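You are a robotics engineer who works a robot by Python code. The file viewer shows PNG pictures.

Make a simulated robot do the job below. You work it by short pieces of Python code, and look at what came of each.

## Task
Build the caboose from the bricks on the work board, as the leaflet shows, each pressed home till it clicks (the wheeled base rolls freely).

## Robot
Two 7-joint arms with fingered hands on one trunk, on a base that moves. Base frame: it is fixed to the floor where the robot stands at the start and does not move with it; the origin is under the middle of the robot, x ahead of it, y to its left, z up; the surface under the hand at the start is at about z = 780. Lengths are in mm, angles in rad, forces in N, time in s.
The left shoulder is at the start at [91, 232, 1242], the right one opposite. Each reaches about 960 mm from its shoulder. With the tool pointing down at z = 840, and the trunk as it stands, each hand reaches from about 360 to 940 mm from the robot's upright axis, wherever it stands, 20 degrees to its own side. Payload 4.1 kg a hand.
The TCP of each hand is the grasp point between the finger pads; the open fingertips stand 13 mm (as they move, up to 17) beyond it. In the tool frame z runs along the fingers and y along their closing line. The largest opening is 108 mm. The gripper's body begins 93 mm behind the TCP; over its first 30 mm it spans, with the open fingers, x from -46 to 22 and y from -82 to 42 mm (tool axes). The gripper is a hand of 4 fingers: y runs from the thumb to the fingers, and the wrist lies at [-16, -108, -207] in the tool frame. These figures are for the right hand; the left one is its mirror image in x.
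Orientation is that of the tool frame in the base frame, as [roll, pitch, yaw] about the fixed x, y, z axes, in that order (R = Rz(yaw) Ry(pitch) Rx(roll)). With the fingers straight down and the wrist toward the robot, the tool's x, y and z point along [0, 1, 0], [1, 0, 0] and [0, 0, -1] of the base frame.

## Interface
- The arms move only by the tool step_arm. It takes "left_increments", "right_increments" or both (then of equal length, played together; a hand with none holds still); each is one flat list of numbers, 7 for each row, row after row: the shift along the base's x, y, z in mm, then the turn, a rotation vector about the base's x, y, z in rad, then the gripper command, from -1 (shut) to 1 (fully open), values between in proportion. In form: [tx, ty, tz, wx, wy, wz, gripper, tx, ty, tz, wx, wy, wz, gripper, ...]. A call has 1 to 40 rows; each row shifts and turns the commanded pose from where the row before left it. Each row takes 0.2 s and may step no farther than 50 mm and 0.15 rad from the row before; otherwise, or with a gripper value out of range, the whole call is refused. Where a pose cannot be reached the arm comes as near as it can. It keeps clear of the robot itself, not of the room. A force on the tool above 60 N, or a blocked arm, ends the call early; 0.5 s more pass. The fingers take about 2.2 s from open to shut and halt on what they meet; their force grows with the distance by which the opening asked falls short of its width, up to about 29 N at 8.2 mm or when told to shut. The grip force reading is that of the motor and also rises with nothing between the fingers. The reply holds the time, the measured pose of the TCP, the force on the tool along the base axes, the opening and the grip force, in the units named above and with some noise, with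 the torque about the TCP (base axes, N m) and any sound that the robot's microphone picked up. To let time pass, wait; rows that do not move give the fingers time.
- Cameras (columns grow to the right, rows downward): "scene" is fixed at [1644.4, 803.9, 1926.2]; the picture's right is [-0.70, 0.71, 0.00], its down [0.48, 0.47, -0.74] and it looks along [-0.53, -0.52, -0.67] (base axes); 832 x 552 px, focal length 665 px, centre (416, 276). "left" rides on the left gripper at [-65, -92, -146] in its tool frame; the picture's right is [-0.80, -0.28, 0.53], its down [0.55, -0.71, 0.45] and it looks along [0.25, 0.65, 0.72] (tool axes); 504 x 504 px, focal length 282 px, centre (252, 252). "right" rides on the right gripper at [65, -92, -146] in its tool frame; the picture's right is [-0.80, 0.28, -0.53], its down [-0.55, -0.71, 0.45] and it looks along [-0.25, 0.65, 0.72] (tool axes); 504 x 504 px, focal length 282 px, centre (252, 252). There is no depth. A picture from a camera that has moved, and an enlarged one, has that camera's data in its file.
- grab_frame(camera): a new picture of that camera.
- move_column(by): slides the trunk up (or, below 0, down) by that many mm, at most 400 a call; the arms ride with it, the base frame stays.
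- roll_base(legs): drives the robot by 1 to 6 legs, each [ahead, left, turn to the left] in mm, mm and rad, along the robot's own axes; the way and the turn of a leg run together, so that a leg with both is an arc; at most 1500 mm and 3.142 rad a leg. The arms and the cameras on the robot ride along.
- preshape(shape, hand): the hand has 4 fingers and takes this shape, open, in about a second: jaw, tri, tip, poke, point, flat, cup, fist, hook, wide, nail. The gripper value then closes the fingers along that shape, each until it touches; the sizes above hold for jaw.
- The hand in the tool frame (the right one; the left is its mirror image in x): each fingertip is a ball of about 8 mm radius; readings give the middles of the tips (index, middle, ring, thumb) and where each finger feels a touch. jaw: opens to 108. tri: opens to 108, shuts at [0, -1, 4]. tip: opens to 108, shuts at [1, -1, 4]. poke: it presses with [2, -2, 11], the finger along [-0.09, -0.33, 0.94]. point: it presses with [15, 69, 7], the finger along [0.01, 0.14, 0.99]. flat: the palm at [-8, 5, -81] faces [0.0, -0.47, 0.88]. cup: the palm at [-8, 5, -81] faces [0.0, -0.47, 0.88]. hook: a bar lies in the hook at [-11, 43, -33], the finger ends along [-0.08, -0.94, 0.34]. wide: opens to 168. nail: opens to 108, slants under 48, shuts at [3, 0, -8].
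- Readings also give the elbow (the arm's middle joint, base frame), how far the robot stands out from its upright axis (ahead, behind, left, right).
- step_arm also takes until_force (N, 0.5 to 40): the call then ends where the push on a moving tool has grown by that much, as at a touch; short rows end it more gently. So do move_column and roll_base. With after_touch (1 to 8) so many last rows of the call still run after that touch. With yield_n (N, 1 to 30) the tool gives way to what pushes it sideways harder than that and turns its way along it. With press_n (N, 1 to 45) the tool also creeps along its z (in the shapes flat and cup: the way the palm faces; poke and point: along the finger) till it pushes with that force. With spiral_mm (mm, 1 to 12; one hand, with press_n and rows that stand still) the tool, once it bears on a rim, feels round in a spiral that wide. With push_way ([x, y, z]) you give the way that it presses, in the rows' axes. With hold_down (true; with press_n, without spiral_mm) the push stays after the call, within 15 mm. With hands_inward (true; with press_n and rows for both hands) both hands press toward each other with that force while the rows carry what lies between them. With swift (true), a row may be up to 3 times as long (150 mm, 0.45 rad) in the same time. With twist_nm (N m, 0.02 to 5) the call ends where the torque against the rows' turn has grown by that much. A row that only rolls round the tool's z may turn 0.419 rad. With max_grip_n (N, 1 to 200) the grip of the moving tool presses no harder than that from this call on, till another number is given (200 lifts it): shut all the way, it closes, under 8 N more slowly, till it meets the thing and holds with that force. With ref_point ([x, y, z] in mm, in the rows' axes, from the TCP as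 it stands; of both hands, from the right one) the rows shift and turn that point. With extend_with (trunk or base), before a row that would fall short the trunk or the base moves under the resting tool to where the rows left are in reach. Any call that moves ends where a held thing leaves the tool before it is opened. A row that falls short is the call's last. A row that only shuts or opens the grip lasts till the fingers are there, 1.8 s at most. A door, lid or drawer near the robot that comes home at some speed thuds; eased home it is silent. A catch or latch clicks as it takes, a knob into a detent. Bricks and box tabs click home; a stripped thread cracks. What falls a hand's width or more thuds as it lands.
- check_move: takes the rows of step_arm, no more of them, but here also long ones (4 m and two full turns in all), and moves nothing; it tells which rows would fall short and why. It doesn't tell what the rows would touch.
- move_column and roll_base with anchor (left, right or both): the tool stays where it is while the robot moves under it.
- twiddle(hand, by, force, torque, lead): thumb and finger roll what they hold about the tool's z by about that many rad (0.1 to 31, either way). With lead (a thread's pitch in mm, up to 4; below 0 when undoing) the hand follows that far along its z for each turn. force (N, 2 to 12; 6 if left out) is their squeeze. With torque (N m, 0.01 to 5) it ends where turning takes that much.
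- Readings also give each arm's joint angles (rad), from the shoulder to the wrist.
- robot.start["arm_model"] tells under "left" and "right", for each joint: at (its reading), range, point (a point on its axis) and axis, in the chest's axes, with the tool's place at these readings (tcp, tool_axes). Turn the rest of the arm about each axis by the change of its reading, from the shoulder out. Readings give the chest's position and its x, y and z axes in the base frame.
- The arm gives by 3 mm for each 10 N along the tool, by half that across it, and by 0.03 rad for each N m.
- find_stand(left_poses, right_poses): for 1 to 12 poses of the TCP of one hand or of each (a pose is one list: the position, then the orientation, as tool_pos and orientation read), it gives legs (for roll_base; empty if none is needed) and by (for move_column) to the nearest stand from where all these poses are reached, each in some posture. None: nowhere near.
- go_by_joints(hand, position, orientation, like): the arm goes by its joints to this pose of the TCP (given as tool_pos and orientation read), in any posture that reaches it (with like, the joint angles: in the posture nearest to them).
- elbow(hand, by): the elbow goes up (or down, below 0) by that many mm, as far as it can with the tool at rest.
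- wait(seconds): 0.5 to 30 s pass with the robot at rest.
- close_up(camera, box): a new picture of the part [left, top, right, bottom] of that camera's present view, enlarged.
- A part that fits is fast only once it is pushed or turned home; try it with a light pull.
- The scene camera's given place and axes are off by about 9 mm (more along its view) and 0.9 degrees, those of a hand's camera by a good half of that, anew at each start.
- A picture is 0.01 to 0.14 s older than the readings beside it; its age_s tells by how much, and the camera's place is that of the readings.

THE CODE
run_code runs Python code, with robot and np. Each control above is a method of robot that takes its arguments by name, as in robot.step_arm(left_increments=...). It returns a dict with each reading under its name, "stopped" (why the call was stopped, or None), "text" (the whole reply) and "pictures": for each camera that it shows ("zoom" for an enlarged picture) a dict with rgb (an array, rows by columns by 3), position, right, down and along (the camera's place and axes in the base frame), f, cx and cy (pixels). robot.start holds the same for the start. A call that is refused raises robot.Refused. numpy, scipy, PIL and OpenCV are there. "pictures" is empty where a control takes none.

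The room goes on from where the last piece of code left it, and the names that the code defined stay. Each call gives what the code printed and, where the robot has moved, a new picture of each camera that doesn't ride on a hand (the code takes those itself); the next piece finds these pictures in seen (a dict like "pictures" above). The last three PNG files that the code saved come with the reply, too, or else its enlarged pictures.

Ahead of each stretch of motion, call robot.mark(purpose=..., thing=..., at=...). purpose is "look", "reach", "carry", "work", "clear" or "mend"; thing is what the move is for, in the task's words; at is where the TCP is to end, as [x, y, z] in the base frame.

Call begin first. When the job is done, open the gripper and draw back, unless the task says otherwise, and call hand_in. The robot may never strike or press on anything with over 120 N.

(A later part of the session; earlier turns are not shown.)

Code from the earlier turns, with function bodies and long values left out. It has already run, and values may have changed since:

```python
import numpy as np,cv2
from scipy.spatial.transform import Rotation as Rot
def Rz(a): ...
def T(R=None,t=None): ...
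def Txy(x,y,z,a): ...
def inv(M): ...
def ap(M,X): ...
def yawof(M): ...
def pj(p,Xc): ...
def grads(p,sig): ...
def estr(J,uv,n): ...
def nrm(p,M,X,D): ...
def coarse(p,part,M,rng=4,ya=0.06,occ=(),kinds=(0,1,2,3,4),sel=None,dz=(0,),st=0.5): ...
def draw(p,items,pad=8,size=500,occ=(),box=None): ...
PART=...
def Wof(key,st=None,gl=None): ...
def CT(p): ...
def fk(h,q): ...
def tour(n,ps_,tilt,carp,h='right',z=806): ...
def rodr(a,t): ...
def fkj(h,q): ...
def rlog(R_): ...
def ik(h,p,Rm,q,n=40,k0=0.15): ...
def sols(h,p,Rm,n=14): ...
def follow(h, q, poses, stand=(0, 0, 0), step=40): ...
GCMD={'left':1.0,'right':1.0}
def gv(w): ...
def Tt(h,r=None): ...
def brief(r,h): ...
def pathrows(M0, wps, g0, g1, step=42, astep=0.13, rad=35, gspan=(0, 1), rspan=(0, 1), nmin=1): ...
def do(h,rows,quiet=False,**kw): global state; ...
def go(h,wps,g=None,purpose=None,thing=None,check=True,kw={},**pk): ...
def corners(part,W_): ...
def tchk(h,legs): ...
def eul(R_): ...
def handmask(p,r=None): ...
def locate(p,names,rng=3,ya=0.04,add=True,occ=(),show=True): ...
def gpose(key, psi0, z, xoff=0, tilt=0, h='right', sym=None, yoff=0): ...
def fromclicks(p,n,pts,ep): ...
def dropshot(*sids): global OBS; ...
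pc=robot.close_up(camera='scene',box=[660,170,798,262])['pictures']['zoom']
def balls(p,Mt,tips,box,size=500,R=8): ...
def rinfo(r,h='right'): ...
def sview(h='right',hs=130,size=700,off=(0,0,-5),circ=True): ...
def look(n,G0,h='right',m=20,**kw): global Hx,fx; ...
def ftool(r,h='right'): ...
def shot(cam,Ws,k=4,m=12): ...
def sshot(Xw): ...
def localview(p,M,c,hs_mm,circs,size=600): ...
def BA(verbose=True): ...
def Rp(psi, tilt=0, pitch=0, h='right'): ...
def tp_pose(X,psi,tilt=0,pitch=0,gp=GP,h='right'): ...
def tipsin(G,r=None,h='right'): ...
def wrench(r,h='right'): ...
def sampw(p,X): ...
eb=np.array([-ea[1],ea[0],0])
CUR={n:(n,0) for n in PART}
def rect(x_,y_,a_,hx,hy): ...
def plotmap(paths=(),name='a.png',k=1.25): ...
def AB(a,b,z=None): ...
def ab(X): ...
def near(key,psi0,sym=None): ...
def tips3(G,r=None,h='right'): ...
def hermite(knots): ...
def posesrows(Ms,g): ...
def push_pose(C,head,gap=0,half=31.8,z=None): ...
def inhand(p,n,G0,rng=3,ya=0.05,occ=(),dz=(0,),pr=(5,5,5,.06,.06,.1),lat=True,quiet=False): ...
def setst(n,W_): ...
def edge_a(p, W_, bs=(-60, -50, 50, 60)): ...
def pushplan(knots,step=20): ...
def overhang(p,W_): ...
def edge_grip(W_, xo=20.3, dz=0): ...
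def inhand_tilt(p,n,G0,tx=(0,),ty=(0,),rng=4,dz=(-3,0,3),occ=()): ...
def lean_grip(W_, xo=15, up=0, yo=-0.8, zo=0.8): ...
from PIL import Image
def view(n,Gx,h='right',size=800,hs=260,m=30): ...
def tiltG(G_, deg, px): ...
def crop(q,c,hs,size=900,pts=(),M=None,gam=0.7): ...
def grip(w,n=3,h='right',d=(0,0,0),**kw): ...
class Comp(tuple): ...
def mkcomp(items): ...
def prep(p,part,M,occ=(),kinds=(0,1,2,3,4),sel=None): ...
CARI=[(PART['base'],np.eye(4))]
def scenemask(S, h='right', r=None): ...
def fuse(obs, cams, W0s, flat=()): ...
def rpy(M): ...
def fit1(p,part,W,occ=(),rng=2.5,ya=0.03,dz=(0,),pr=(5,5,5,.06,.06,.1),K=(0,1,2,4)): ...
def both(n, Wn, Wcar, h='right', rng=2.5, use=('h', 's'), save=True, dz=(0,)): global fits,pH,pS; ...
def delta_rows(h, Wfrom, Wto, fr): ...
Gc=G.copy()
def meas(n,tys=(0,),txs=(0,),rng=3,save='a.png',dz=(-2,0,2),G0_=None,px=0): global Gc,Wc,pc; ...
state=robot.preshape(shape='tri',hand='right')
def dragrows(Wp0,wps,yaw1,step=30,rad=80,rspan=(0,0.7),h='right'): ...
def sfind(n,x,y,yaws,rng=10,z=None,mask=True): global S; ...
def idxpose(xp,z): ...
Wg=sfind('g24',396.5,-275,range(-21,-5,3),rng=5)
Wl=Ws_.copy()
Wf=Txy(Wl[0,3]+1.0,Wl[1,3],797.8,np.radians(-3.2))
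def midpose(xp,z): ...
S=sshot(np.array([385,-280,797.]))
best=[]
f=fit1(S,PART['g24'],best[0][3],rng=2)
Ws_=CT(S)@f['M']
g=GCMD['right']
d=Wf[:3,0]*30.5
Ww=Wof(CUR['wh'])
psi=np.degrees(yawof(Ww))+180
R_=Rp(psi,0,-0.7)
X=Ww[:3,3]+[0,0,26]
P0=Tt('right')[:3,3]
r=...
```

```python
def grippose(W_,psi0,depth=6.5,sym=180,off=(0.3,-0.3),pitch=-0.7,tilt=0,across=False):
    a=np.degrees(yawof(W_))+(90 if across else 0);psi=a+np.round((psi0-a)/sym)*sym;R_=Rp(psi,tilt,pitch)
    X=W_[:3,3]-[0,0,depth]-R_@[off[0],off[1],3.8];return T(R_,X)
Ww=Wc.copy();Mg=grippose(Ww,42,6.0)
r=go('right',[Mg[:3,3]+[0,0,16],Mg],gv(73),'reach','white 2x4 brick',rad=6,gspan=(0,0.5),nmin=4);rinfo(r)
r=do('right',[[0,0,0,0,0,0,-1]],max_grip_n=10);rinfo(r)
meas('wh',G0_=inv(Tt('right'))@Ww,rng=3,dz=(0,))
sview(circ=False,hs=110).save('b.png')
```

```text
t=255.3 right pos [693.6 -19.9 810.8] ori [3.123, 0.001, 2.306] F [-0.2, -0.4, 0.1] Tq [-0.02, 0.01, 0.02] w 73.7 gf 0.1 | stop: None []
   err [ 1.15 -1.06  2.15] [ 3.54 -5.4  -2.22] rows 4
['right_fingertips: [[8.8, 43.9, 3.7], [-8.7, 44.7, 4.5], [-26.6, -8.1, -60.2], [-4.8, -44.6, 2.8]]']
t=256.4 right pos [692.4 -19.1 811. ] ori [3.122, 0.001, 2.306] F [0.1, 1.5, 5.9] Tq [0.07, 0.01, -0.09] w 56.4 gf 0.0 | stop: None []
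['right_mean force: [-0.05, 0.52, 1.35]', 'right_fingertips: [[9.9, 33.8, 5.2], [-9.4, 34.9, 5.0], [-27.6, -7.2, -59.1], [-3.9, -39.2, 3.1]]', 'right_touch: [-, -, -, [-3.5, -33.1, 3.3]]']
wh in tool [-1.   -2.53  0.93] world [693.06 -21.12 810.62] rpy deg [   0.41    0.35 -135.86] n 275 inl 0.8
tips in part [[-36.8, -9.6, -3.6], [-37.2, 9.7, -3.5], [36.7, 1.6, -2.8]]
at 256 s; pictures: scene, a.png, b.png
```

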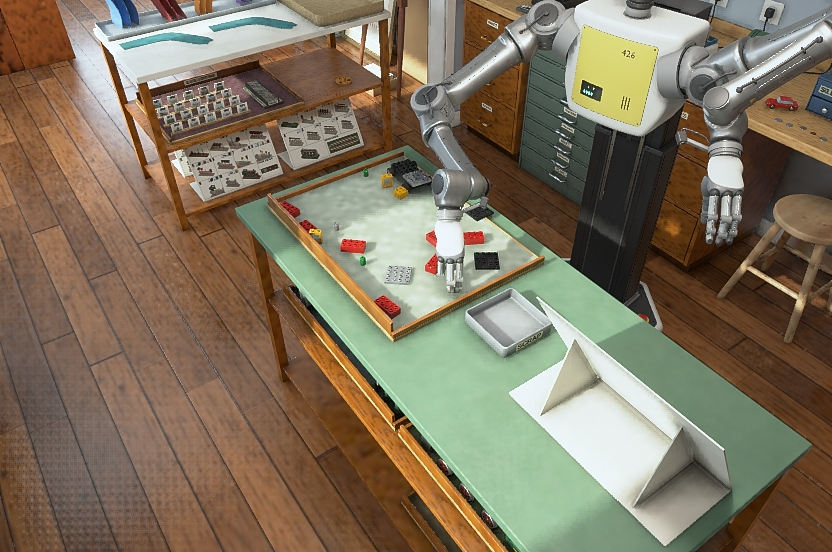

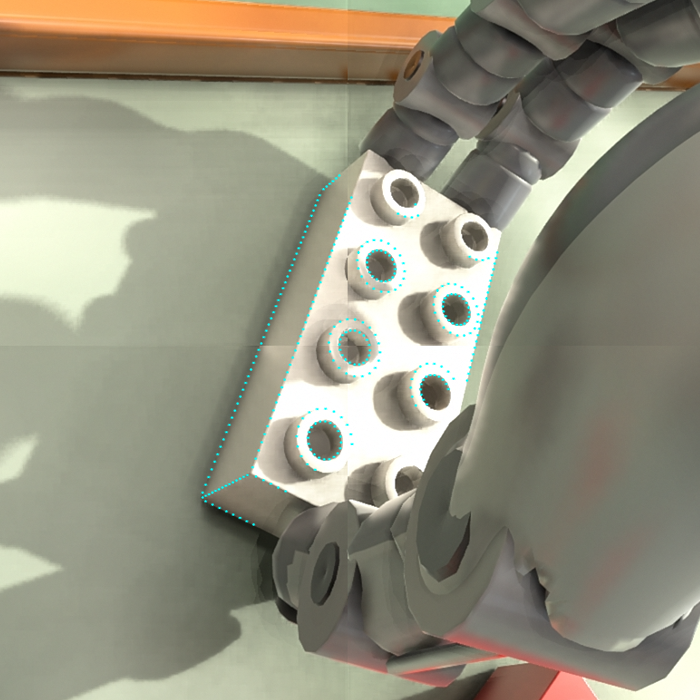

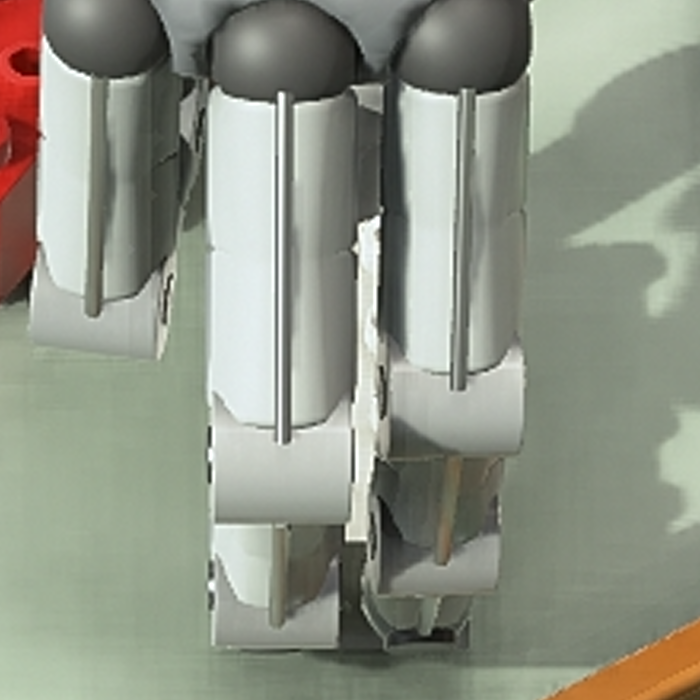

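```python
robot.mark(purpose='carry',thing='white 2x4 brick',at=[692,-19,830.])
r=do('right',[[0,0,3,0,0,0,-1],[0,0,8,0,0,0,-1],[0,0,10,0,0,0,-1]]);rinfo(r)
meas('wh',rng=3,dz=(-2,0,2,5),txs=(-5,0,5))
```

```text
t=257.5 right pos [694.  -20.5 830.4] ori [3.123, 0.001, 2.306] F [-0.2, 0.2, 0.0] Tq [0.0, -0.03, -0.01] w 43.4 gf 0.1 | stop: None []
['right_fingertips: [[9.0, 20.1, 4.2], [-8.8, 21.4, 4.4], [-27.6, -7.2, -59.1], [-4.3, -41.2, 2.7]]']
wh in tool [ 1.5  -0.39  4.62] world [693.53 -18.19 825.  ] rpy deg [   1.47    2.9  -139.8 ] n 238 inl 0.22
tips in part [[-20.2, -8.2, 0.0], [-22.1, 9.5, -0.7], [40.5, 7.2, 3.0]]
at 258 s; pictures: scene, a.png
```

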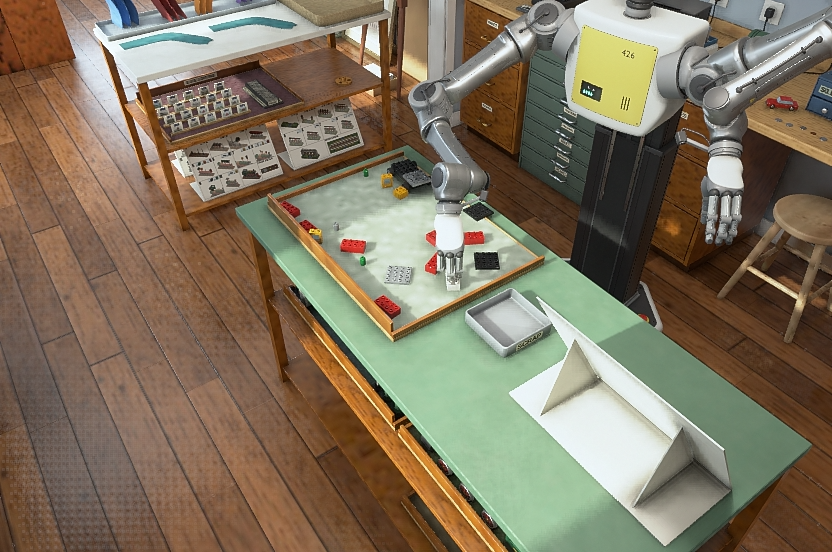

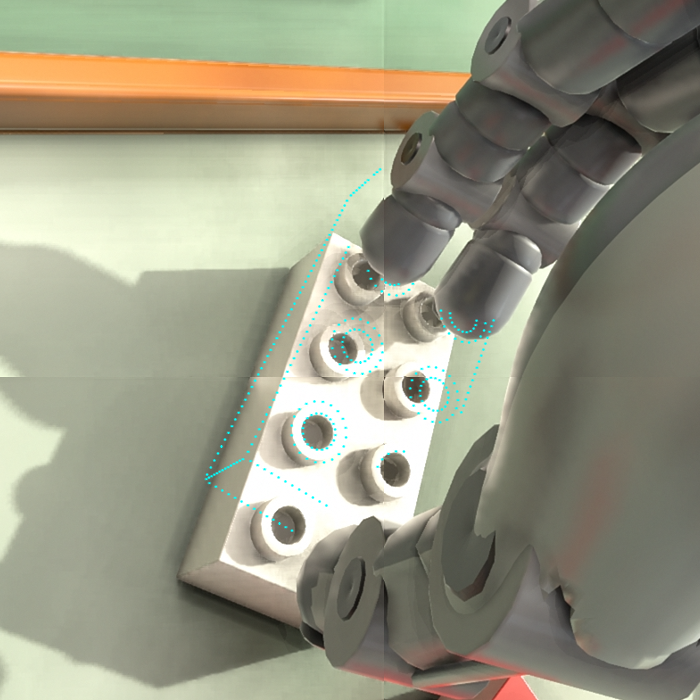

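```python
meas('wh',G0_=inv(Tt('right'))@Ww,rng=6,dz=(0,),save=None)
Ww=Wc.copy();Ww=Txy(Ww[0,3],Ww[1,3],Ww[2,3],yawof(Ww));Mg=grippose(Ww,42,8.5)
robot.mark(purpose='mend',thing='white 2x4 brick',at=[float(v) for v in Mg[:3,3]])
do('right',[[0,0,0,0,0,0,gv(75)]],max_grip_n=200)
r=go('right',[Mg],gv(75),nmin=3);rinfo(r)
meas('wh',G0_=inv(Tt('right'))@Ww,rng=3,dz=(0,))
```

```text
wh in tool [-0.54  5.8  19.65] world [699.74 -15.25 810.01] rpy deg [   0.93   -0.08 -133.82] n 303 inl 0.48
tips in part [[-14.6, -8.3, 15.9], [-14.6, 9.6, 15.4], [47.5, 0.7, 15.9]]
t=261.2 right pos [694.1 -20.2 830.5] ori [3.123, 0.001, 2.306] F [-0.9, 0.0, 0.7] Tq [0.01, 0.0, 0.01] w 73.2 gf 0.1 | stop: None []
t=262.4 right pos [698.6 -15.6 806. ] ori [3.128, 0.003, 2.379] F [0.0, 0.7, 1.0] Tq [-0.02, 0.02, 0.01] w 73.4 gf 0.0 | stop: None []
   err [-1.53 -0.33  0.69] [-1.08 -3.12  2.24] rows 3
['right_fingertips: [[8.6, 45.2, 4.2], [-8.9, 45.0, 4.1], [-27.6, -7.2, -59.1], [-5.1, -46.2, 2.0]]']
wh in tool [-0.44 -1.78 -4.89] world [699.06 -16.39 811.04] rpy deg [   0.58    0.45 -132.52] n 337 inl 0.85
tips in part [[-47.2, -8.3, -8.7], [-46.7, 9.2, -8.8], [44.5, 3.8, -7.2]]
at 262 s; pictures: scene, a.png
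```

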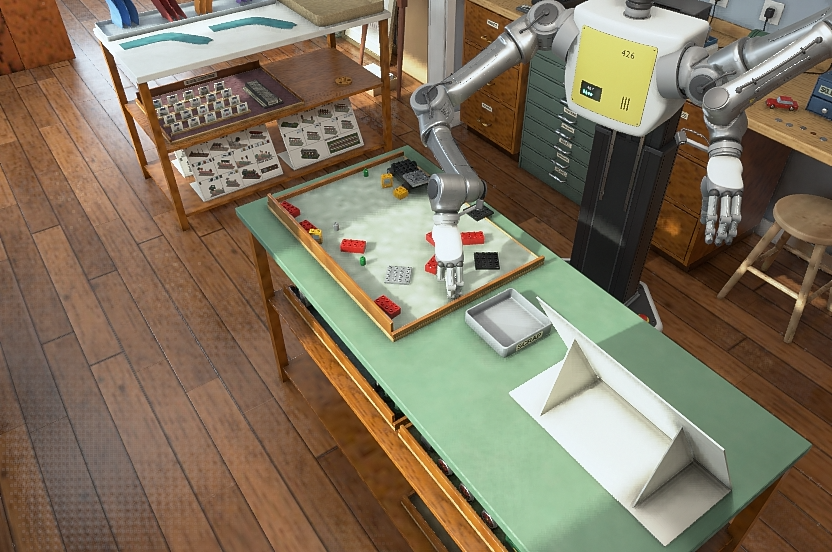

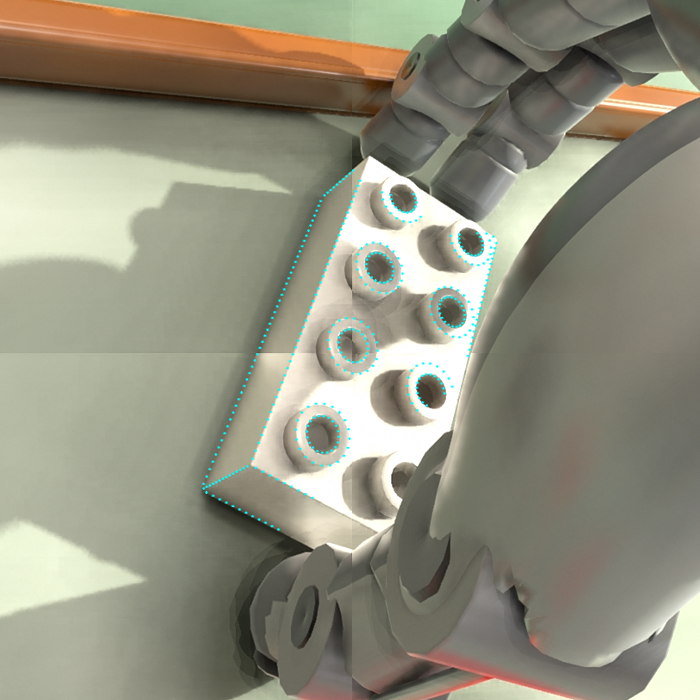

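```python
robot.mark(purpose='reach',thing='white 2x4 brick',at=[float(v) for v in Tt('right')[:3,3]])
ty=Tt('right')[:3,1]
r=do('right',[list(ty*-1.2)+[0,0,0,gv(68)],[0,0,0,0,0,0,gv(60)]]+[[0,0,0,0,0,0,gv(60)]]*2,max_grip_n=15);rinfo(r)
meas('wh',G0_=inv(Tt('right'))@Wc,rng=2,dz=(0,),save='a.png')
r=do('right',[[0,0,0,0,0,0,gv(55)]]*4,max_grip_n=15);rinfo(r)
meas('wh',G0_=inv(Tt('right'))@Wc,rng=2,dz=(0,),save='b.png')
```

```text
t=264.5 right pos [699.4 -15.7 806. ] ori [3.126, 0.003, 2.379] F [-0.2, 1.6, 3.1] Tq [-0.07, 0.01, -0.06] w 59.1 gf 0.6 | stop: None []
['right_mean force: [-0.15, 0.91, 4.02]', 'right_fingertips: [[10.0, 38.1, 4.4], [-9.2, 39.4, 4.1], [-27.2, -7.1, -64.7], [-4.1, -37.5, 3.7]]']
wh in tool [-1.7   0.59 -3.41] world [701.24 -15.73 810.19] rpy deg [   0.27    0.34 -129.53] n 265 inl 0.77
tips in part [[-38.3, -9.0, -7.4], [-38.3, 10.2, -7.2], [38.1, -0.3, -7.5]]
t=266.0 right pos [698.9 -16.1 806.4] ori [3.128, 0.003, 2.379] F [-0.1, 0.5, 4.5] Tq [-0.07, 0.0, -0.03] w 55.7 gf 2.8 | stop: None []
['right_mean force: [-0.59, 1.04, 4.22]', 'right_fingertips: [[9.7, 35.0, 3.9], [-9.4, 36.1, 4.0], [-27.1, -5.9, -67.4], [-3.5, -36.1, 3.1]]', 'right_touch: [[8.8, 31.8, 4.0], -, -, -]']
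wh in tool [-2.74  0.29 -3.04] world [701.23 -17.05 810.15] rpy deg [   0.38    0.32 -129.1 ] n 238 inl 0.8
tips in part [[-35.6, -9.7, -6.6], [-35.2, 9.4, -6.8], [36.3, -2.1, -6.4]]
at 266 s; pictures: scene, a.png, b.png
```

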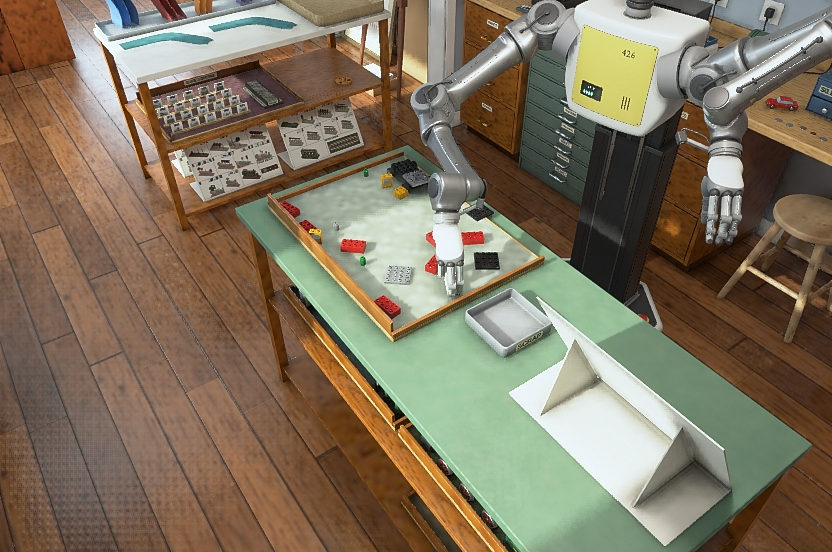

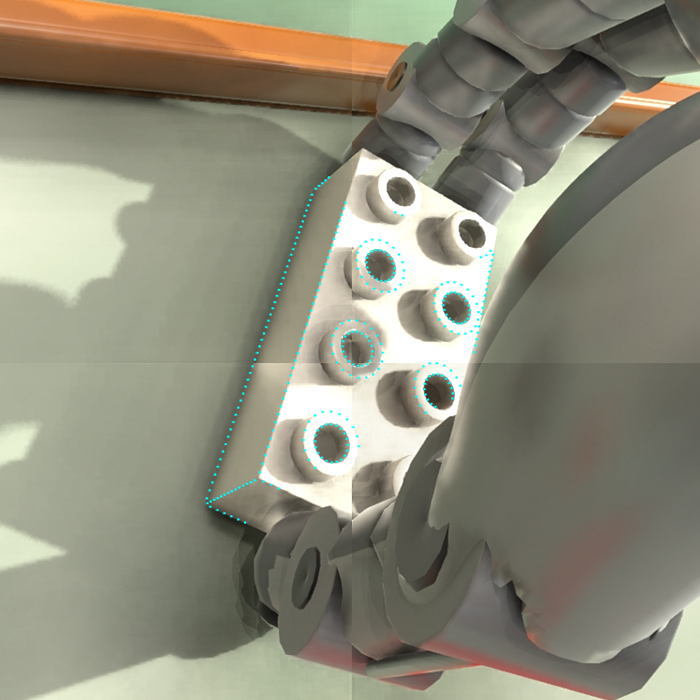

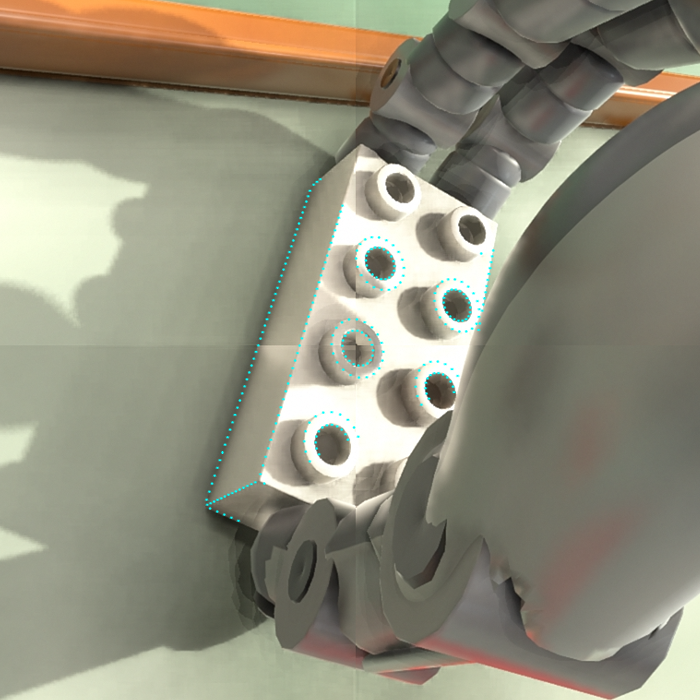

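```python
g=GCMD['right']
robot.mark(purpose='carry',thing='white 2x4 brick',at=[699,-16,828.])
r=do('right',[[0,0,3,0,0,0,g],[0,0,8,0,0,0,g],[0,0,11,0,0,0,g]]);rinfo(r)
meas('wh',rng=3,dz=(-2,0,2,5),txs=(-5,0,5))
```

```text
t=267.1 right pos [699.5 -15.2 826.3] ori [3.128, 0.003, 2.379] F [0.2, -0.4, 0.3] Tq [0.01, 0.01, -0.02] w 54.2 gf 1.1 | stop: None []
['right_fingertips: [[10.3, 34.9, 5.1], [-9.1, 35.1, 4.8], [-26.2, -6.3, -63.8], [-3.3, -34.9, 2.5]]', 'right_touch: [[8.9, 31.8, 4.2], [-9.1, 32.4, 4.8], -, [-1.8, -32.5, 2.6]]']
wh in tool [-3.12 -0.14 -2.79] world [702.98 -17.41 829.63] rpy deg [  -0.38    0.51 -128.3 ] n 226 inl 0.85
tips in part [[-36.2, -10.0, -7.7], [-34.6, 9.3, -7.2], [34.6, -3.0, -5.6]]
at 267 s; pictures: scene, a.png
```

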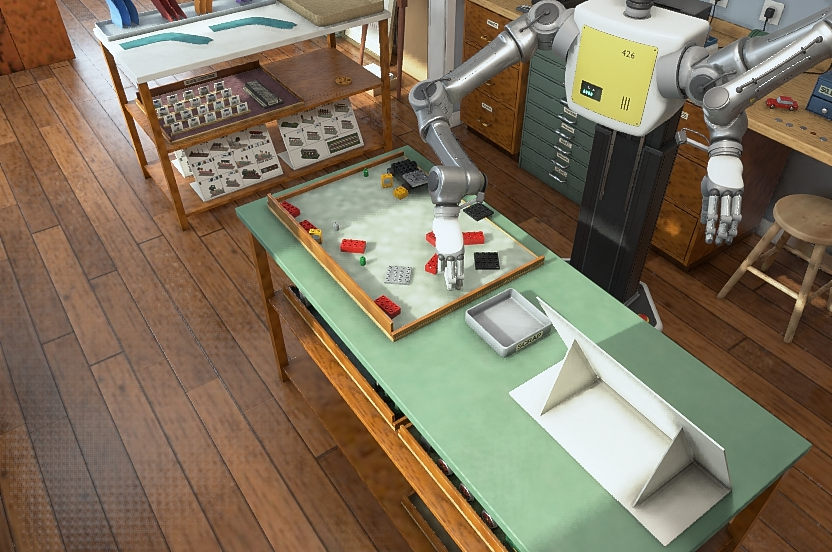

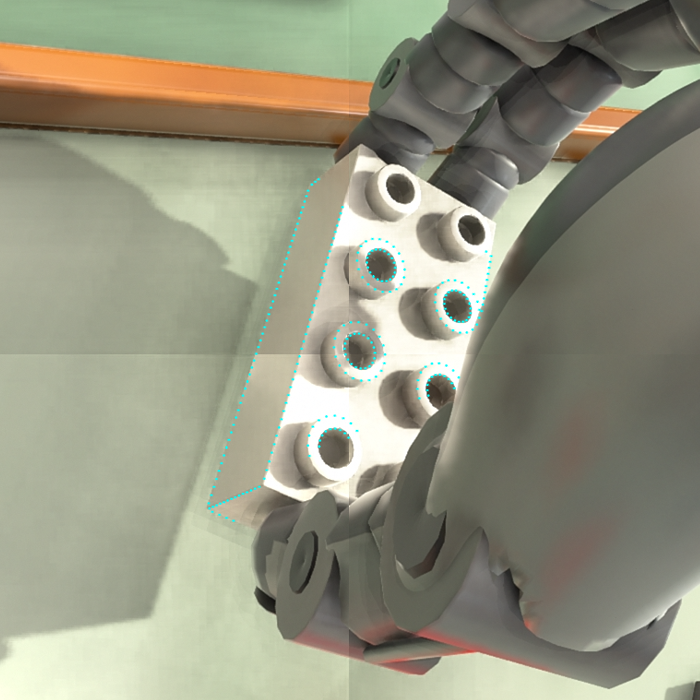

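```python
Wg=Txy(421,-282.5,797.8,np.radians(-3.6+180))
Mt=Wg@T(None,[0,0,19.2+4.4+10])@inv(Gc)
P0=Tt('right')[:3,3]
r=go('right',[P0+[-8,-8,28],Mt[:3,3]+[12,12,24],Mt],None,'carry','white 2x4 brick',rad=25,rspan=(0.1,0.85));rinfo(r)
Wg=sfind('g24',421,-282.5,range(165,190,3),rng=6)
meas('wh',rng=2,dz=(0,))
Image.fromarray(pc['full']['rgb']).resize((1008,1008)).save('c.png')
```

```text
t=270.0 right pos [ 420.5 -278.6  830.7] ori [3.134, 0.0, 1.42] F [0.4, -0.2, -0.4] Tq [-0.01, 0.01, -0.01] w 54.5 gf 0.6 | stop: None []
   err [-1.14  0.87  2.12] [ 9.91 -0.72  5.16] rows 12
['right_fingertips: [[10.3, 34.9, 5.1], [-9.1, 35.1, 4.8], [-27.1, -7.2, -61.6], [-3.4, -36.0, 3.5]]', 'right_touch: [[9.3, 31.1, 4.1], [-9.3, 32.3, 5.3], -, [-3.0, -31.6, 2.5]]']
g24 scene [ 421.1 -283.3  797.8] 173.6 ab [ 22.7 271.6] inl 0.29 [np.float64(1.01), np.float64(0.94), np.float64(0.83)]
wh in tool [-3.06 -0.29 -2.39] world [ 418.59 -281.03  832.14] rpy deg [ -0.83  -0.37 176.58] n 231 inl 0.92
tips in part [[-36.4, -9.9, -7.2], [-34.8, 9.4, -6.5], [35.5, -2.8, -6.4]]
at 270 s; pictures: scene, b.png, a.png, c.png
```

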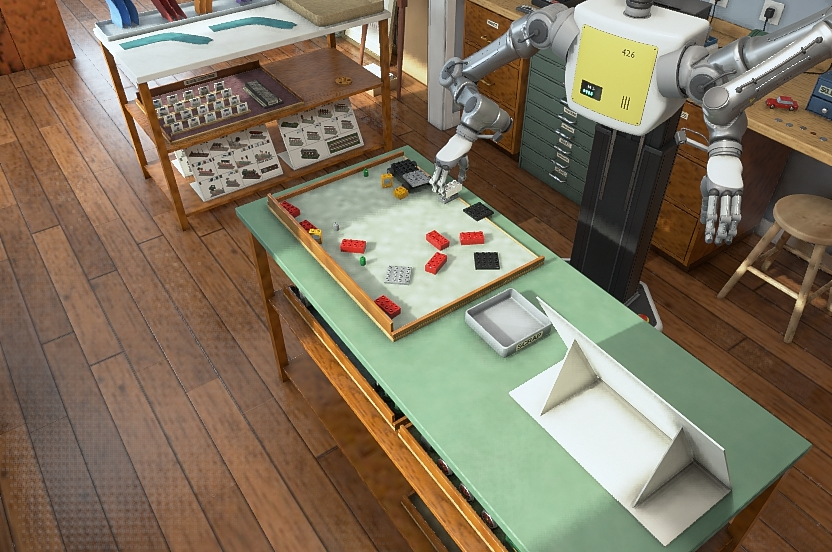

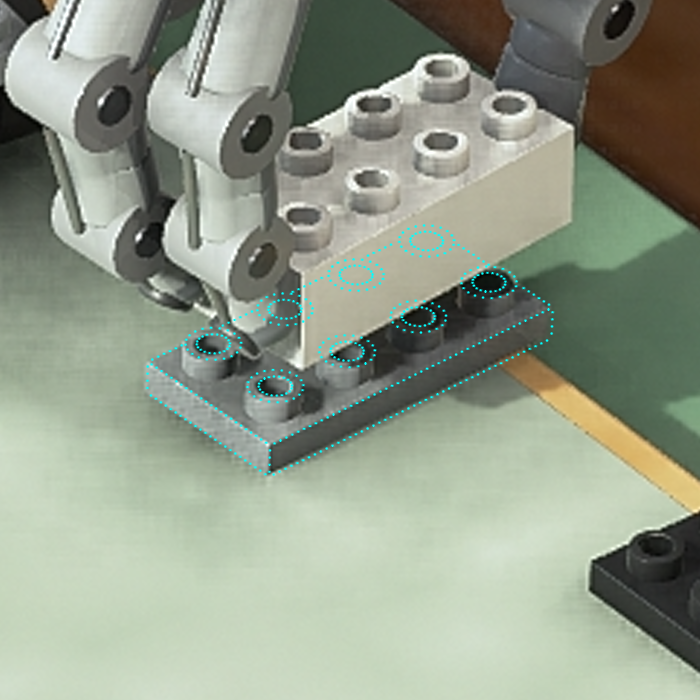

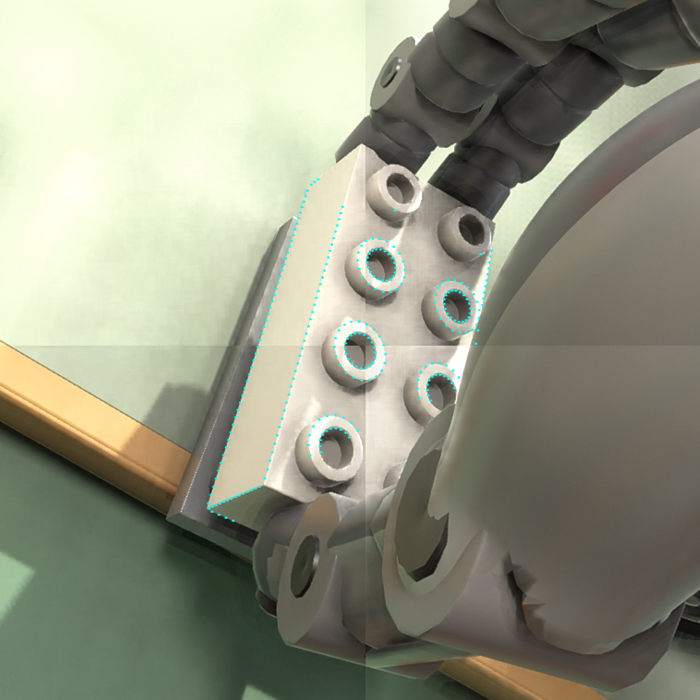

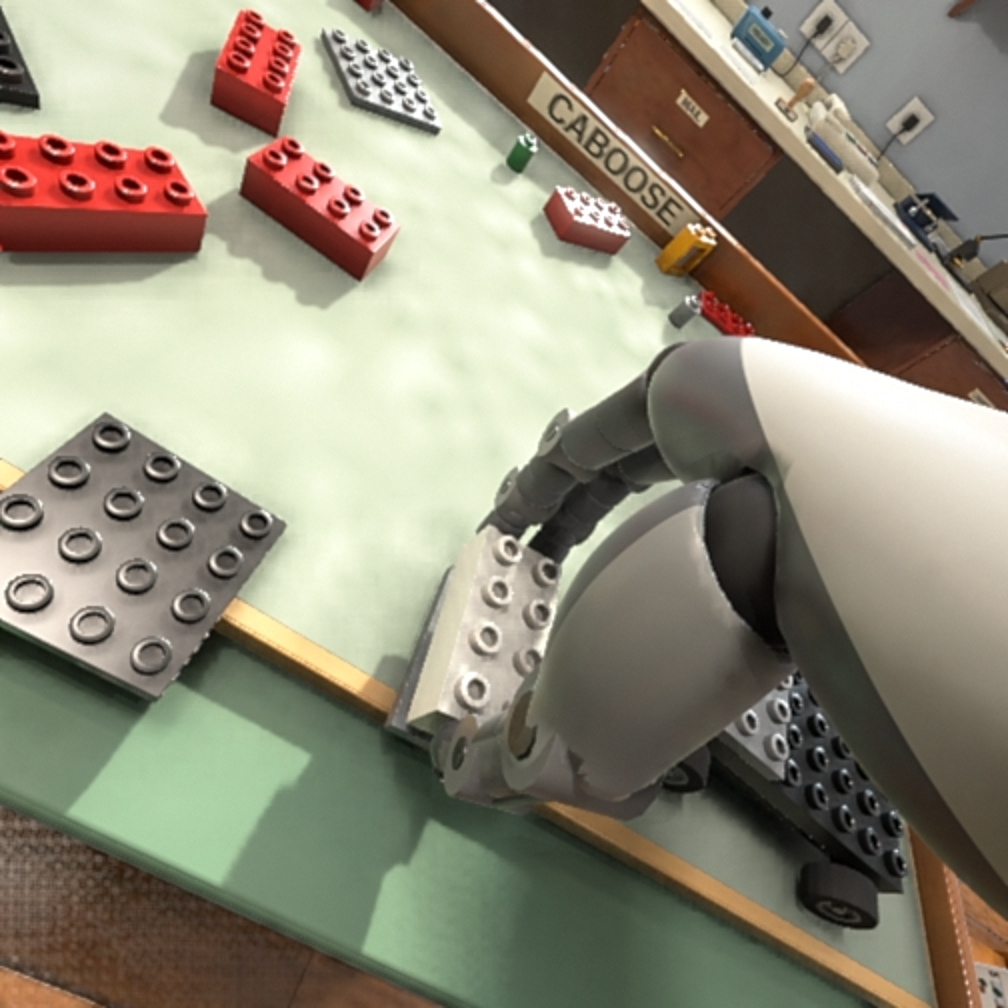

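```python
def scenemask(S,h='right',r=None):
    r=r or state;Mc=inv(CT(S))@Tt(h,r);m=np.zeros(S['rgb'].shape[:2],np.uint8);tips=np.array(r[h+'_fingertips']);sx=1 if h=='right' else -1
    ref=S.get('refdepth')
    def cap(a,b,R_):
        for u in np.linspace(0,1,12):
            X=ap(Mc,np.array(a)+(np.array(b)-np.array(a))*u);uv=pj(S,X)
            if ref is None or X[2]<ref:cv2.circle(m,(int(uv[0]),int(uv[1])),int(S['f']*R_/X[2]),1,-1)
    for i,x0 in enumerate((12,-10,-31)):
        b=np.array([x0*sx,26,-72.]);t=tips[i]
        if t[2]>-30:
            d=t+[0,12,-11];k=d+[0,3,-22];cap(t,d,8.5);cap(d,k,10.5);cap(k,b,10.5)
        else: k=np.array([x0*sx,26,-30.]);cap(b,k,11);cap(k,[x0*sx,0,-42],10)
    t=tips[3];cap(t,t+[0,-5,-28],9.5);cap(t+[0,-5,-28],[0,-45,-60],12);cap([0,-45,-60],[-5*sx,-35,-110],20)
    cap([-10*sx,5,-105],[-12*sx,-90,-190],34)
    S['mask']=m
def both(n,Wn,Wcar,h='right',rng=2.5,use=('h','s'),save=True,dz=(0,),items=None,K=(0,1,2,3,4),part=None,quiet=False):
    # the part n and the car (or other items), each in the hand camera and in the scene camera
    global pH,pS,fits
    items=items or CARI;car=mkcomp(items);part=part or PART[n];obs=[];cams=[];fits={}
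    pit=part.items if isinstance(part,Comp) else [(part,np.eye(4))]
    occC=[(Wcar@L,pt) for pt,L in items];occP=[(Wn@L,pt) for pt,L in pit]
    for c in use:
        if c=='h':
            q=shot(h,[corners(pt,Wn@L) for pt,L in pit]+[corners(pt,Wcar@L) for pt,L in items],m=10);handmask(q);pH=q;sg=[.8,.8,.8,.004,.004,.004]
        else:
            q=sshot((Wn[:3,3]+Wcar[:3,3])/2);q['refdepth']=ap(inv(CT(q)),Wn[:3,3])[2]+8;scenemask(q,h);pS=q;sg=[1.,1.,1.,.003,.003,.003]
        cams.append((CT(q),sg,T(None,Wn[:3,3])))
        for b,(pt,W_,oc) in enumerate(((part,Wn,occC),(car,Wcar,occP))):
            try:f=fit1(q,pt,W_,oc,rng,dz=dz if b==0 else (0,),K=K if (b==0 or len(items)==1 and items[0][0][2]!=12) else (0,1,2,4),pr=(5,5,5,.06,.06,.1) if b==0 else (4,4,1.5,.01,.01,.06))
            except Exception as e:f=None
            if f is None:print(c,b,'no fit');continue
            d=inv(W_)@CT(q)@f['M'];fits[c,b]=f
            if not quiet:print(c,'part' if b==0 else 'car ','n',f['n'],'inl',round(f['inl'],2),'d',np.round(d[:3,3],1),np.round(rpy(d),1))
            if f['inl']>0.38 and f['n']>40:obs.append((len(cams)-1,b,f))
    Ws,Cs,s=fuse(obs,cams,[Wn,Wcar],flat=(1,));Rl=inv(Ws[1])@Ws[0]
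    print('part in car',np.round(Rl[:3,3],2),'rpy',np.round(rpy(Rl),2),'cost',round(s.cost,1),'car',np.round(Ws[1][:3,3],1),round(np.degrees(yawof(Ws[1])),2))
    if save:
        ims=[draw(pH if c=='h' else pS,[(mkcomp(items+[(pt,Rl@L) for pt,L in pit]),inv(C)@Ws[1])],pad=6,size=750) for c,C in zip(use,Cs)]
        o=Image.new('RGB',(750*len(ims),750));[o.paste(im,(750*i,0)) for i,im in enumerate(ims)];o.save('a.png')
    return Ws[0],Ws[1],Rl,Cs
IT=[(PART['g24'],np.eye(4))]
Wn,Wg,Rl,Cs=both('wh',Wc,Wg,items=IT,rng=3)
Wn,Wg,Rl,Cs=both('wh',Wn,Wg,items=IT,rng=1.5)
```

```text
h part n 283 inl 0.94 d [ 0.1 -0.1  0.2] [-0.1  0.  -0. ]
h car  n 124 inl 0.6 d [ 0.7 -0.4  0. ] [-0.  -0.   1.6]
s part n 437 inl 0.64 d [ 2.   2.9 -2.1] [-0.  -0.2 -0.2]
s car  n 306 inl 0.55 d [-0.   0.3 -0.2] [0.2 0.4 0.5]
part in car [ 2.13 -1.8  34.54] rpy [-0.87 -0.56  1.63] cost 2.8 car [ 420.7 -283.2  797.8] 174.79
h part n 283 inl 0.94 d [ 0.2 -0.2 -0.1] [-0.1  0.2  0.2]
h car  n 124 inl 0.61 d [ 0.2 -0.3  0. ] [-0.  -0.1  0.4]
s part n 437 inl 0.64 d [ 2.   2.7 -2.3] [ 0.  -0.  -0.1]
s car  n 313 inl 0.53 d [-0.4  0.5 -0.2] [ 0.2  0.4 -0.7]
part in car [ 2.12 -1.78 34.54] rpy [-0.89 -0.6   1.63] cost 2.7 car [ 420.7 -283.1  797.8] 174.79
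at 270 s; pictures: a.png
```

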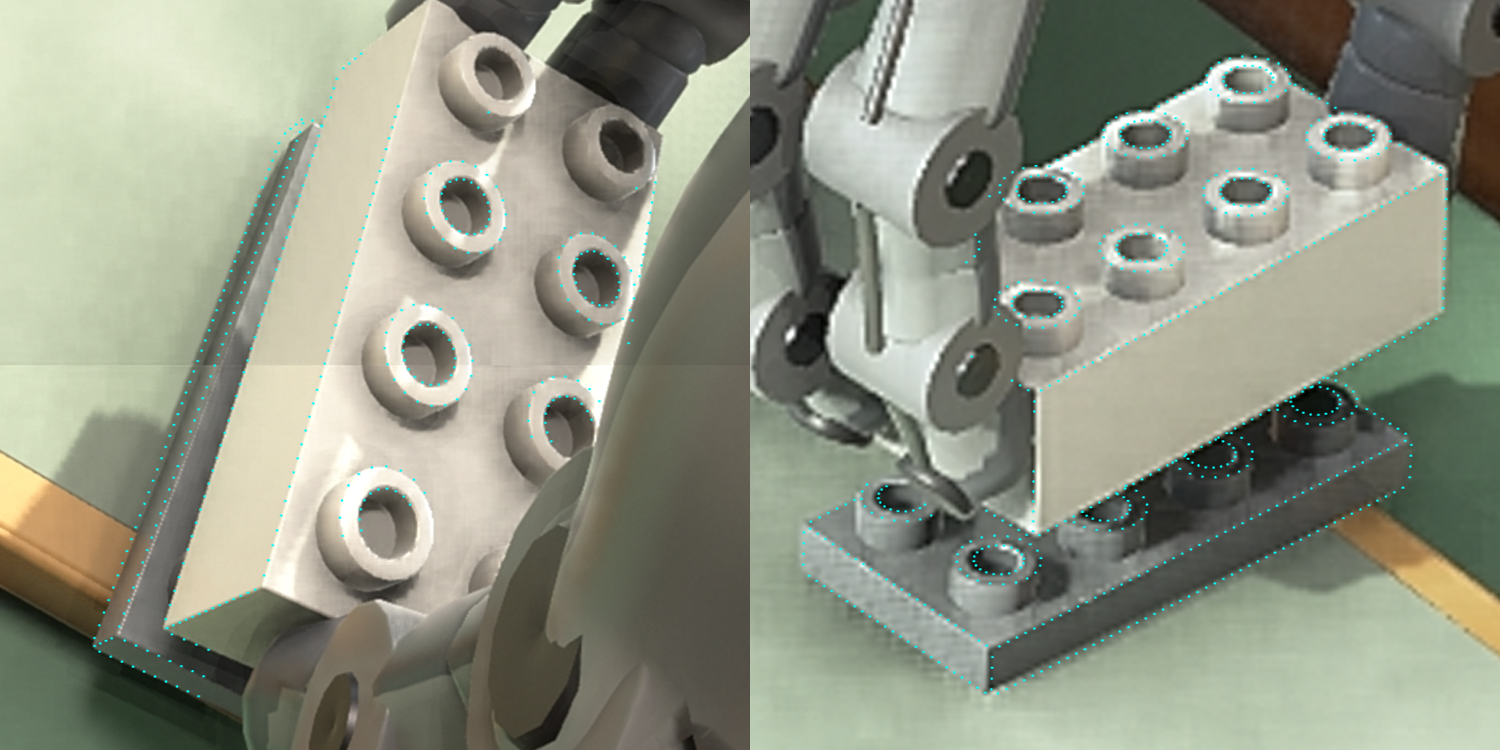

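```python
def place(n,Wn,Wto,fr=(0.6,1),h='right',purpose='carry',thing=None,**kw):
    rows,M1=delta_rows(h,Wn,Wto,list(fr))
    if thing:robot.mark(purpose=purpose,thing=thing,at=[float(v) for v in M1[:3,3]])
    M0=Tt(h);r=do(h,rows,**kw);rinfo(r,h);return Tt(h)@inv(M0)@Wn
Wn=place('wh',Wn,Wg@T(None,[0,0,19.2+4.4+1.5]),thing='white 2x4 brick')
Wn,Wg,Rl,Cs=both('wh',Wn,Wg,items=IT,rng=2)
```

```text
t=270.7 right pos [ 423.5 -280.1  820.7] ori [3.119, 0.016, 1.387] F [-0.1, -0.4, -0.8] Tq [0.0, -0.03, -0.03] w 54.5 gf 0.2 | stop: None []
['right_fingertips: [[10.3, 34.9, 5.1], [-9.1, 35.1, 4.8], [-27.1, -7.2, -61.6], [-3.4, -36.0, 3.5]]', 'right_touch: [[9.5, 31.0, 3.9], [-9.8, 32.9, 4.5], -, [-2.6, -31.8, 2.9]]']
h part n 283 inl 0.93 d [0.1 0.2 0.1] [-0.3  0.3  0.1]
h car  n 114 inl 0.77 d [ 0.1  1.4 -0. ] [-0.2 -0.1 -0.3]
s part n 443 inl 0.68 d [ 2.5  3.7 -2.8] [0.3 0.2 0.1]
s car  n 149 inl 0.62 d [-0.4  0.7 -0.1] [ 0.  -0.  -0.4]
part in car [-1.14 -1.81 25.09] rpy [-0.28  0.52  0.24] cost 6.9 car [ 420.7 -284.6  797.8] 174.49
at 271 s; pictures: scene, a.png
```

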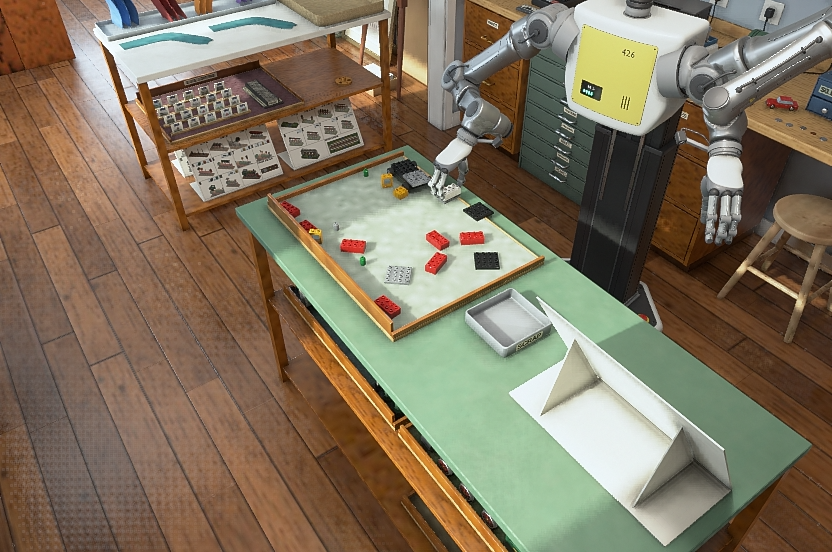

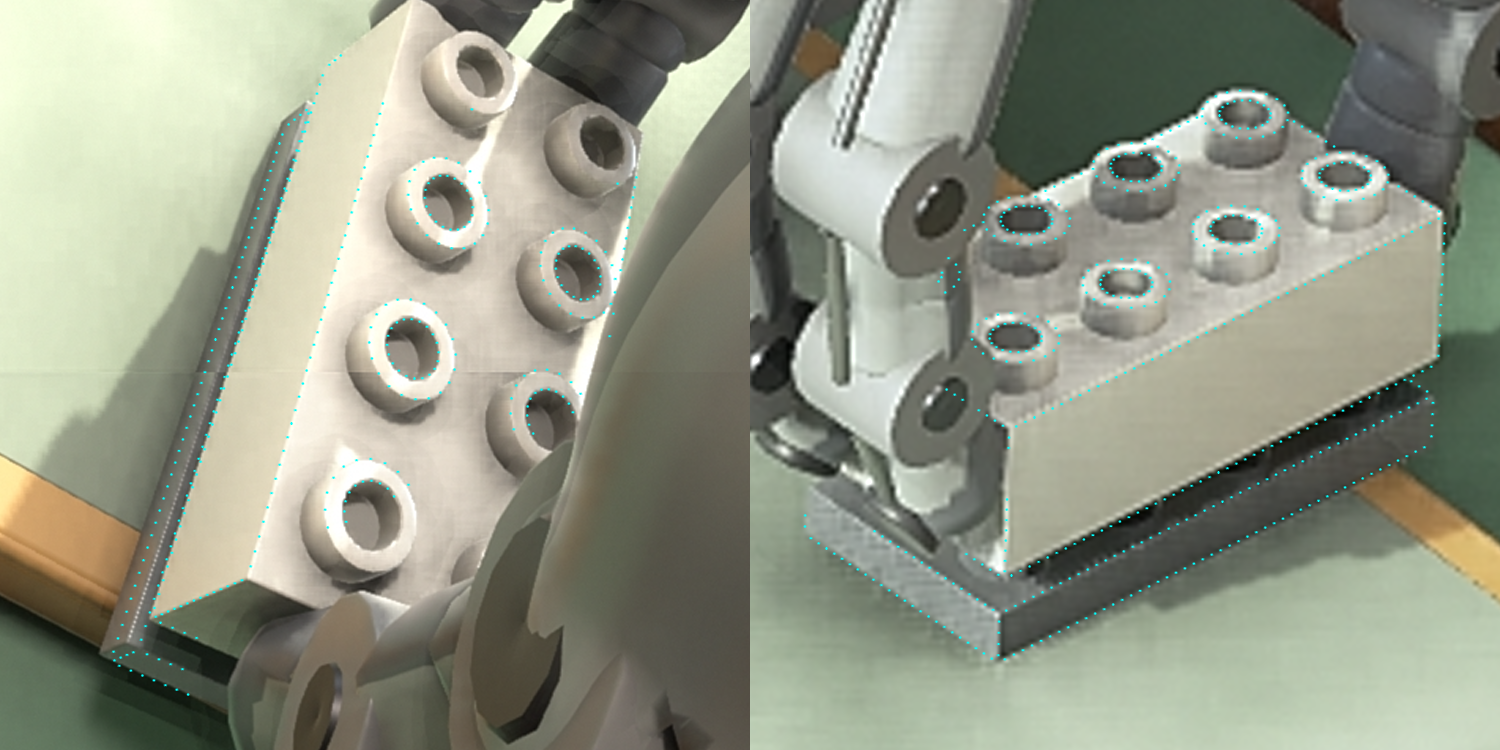

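```python
q=pH;Mw=fits['h',0]['M']
# score of the plate's pose relative to the held brick, in the hand picture alone
def relscan(q,Mp,part,items,Rl0,dx=np.arange(-3,3.1,.2),dy=np.arange(-3,3.1,.2),K=(0,1,2,3,4),sig=1.0):
    car=mkcomp(items);M=Mp@inv(Rl0);pit=part.items if isinstance(part,Comp) else [(part,np.eye(4))]
    X,D,Kk=prep(q,car,M,[(Mp@L,pt) for pt,L in pit],K);J=grads(q,sig);uv,n=nrm(q,M,X,D)
    S_=np.array([[a,b,0] for a in dx for b in dy]);U=pj(q,ap(M,X)[None]+(S_@M[:3,:3].T)[:,None]);e,o=estr(J,U,n[None])
    return (np.sqrt(e)-0.7*np.sqrt(o)).mean(1).reshape(len(dx),len(dy)),M
sc,M=relscan(q,Mw,PART['wh'],IT,Rl)
i,j=np.unravel_index(sc.argmax(),sc.shape);print(-3+.2*i,-3+.2*j,sc.max());print(np.round(sc[i],2));print(np.round(sc[:,j],2))
c=pj(q,ap(M,np.array([28,-16,-3.])))
X,D,Kk=prep(q,mkcomp(IT),fits['h',1]['M'],[(Mw,PART['wh'])],(2,3,4))
im=crop(q,c,70,700,[(x,(0,255,255)) for x in X],CT(q)@fits['h',1]['M'],gam=0.6)
im2=crop(q,c,70,700,gam=0.6)
o=Image.new('RGB',(1400,700));o.paste(im,(0,0));o.paste(im2,(700,0));o.save('a.png')
print(inv(fits['h',1]['M'])@Mw)
```

```text
-0.3999999999999999 0.20000000000000018 2.1719919509433634
[0.92 0.88 0.87 0.97 1.08 1.16 1.2  1.22 1.24 1.27 1.27 1.54 1.57 1.39 1.21 1.7  2.17 2.15 1.7  1.13 0.86 0.81 0.93 1.14 1.12 0.92 0.85 1.44 1.77 1.6  1.12]
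[2.04 1.99 2.   2.01 1.98 1.98 2.   1.98 1.91 1.9  1.9  1.96 2.1  2.17 2.09 1.96 1.91 1.88 1.92 1.99 1.99 1.97 2.   1.99 1.91 1.86 1.87 1.89 1.99 2.01 1.92]
[[ 1.   -0.    0.01 -0.85]
 [ 0.    1.    0.   -2.02]
 [-0.01 -0.    1.   24.64]
 [ 0.    0.    0.    1.  ]]
at 271 s; pictures: a.png
```

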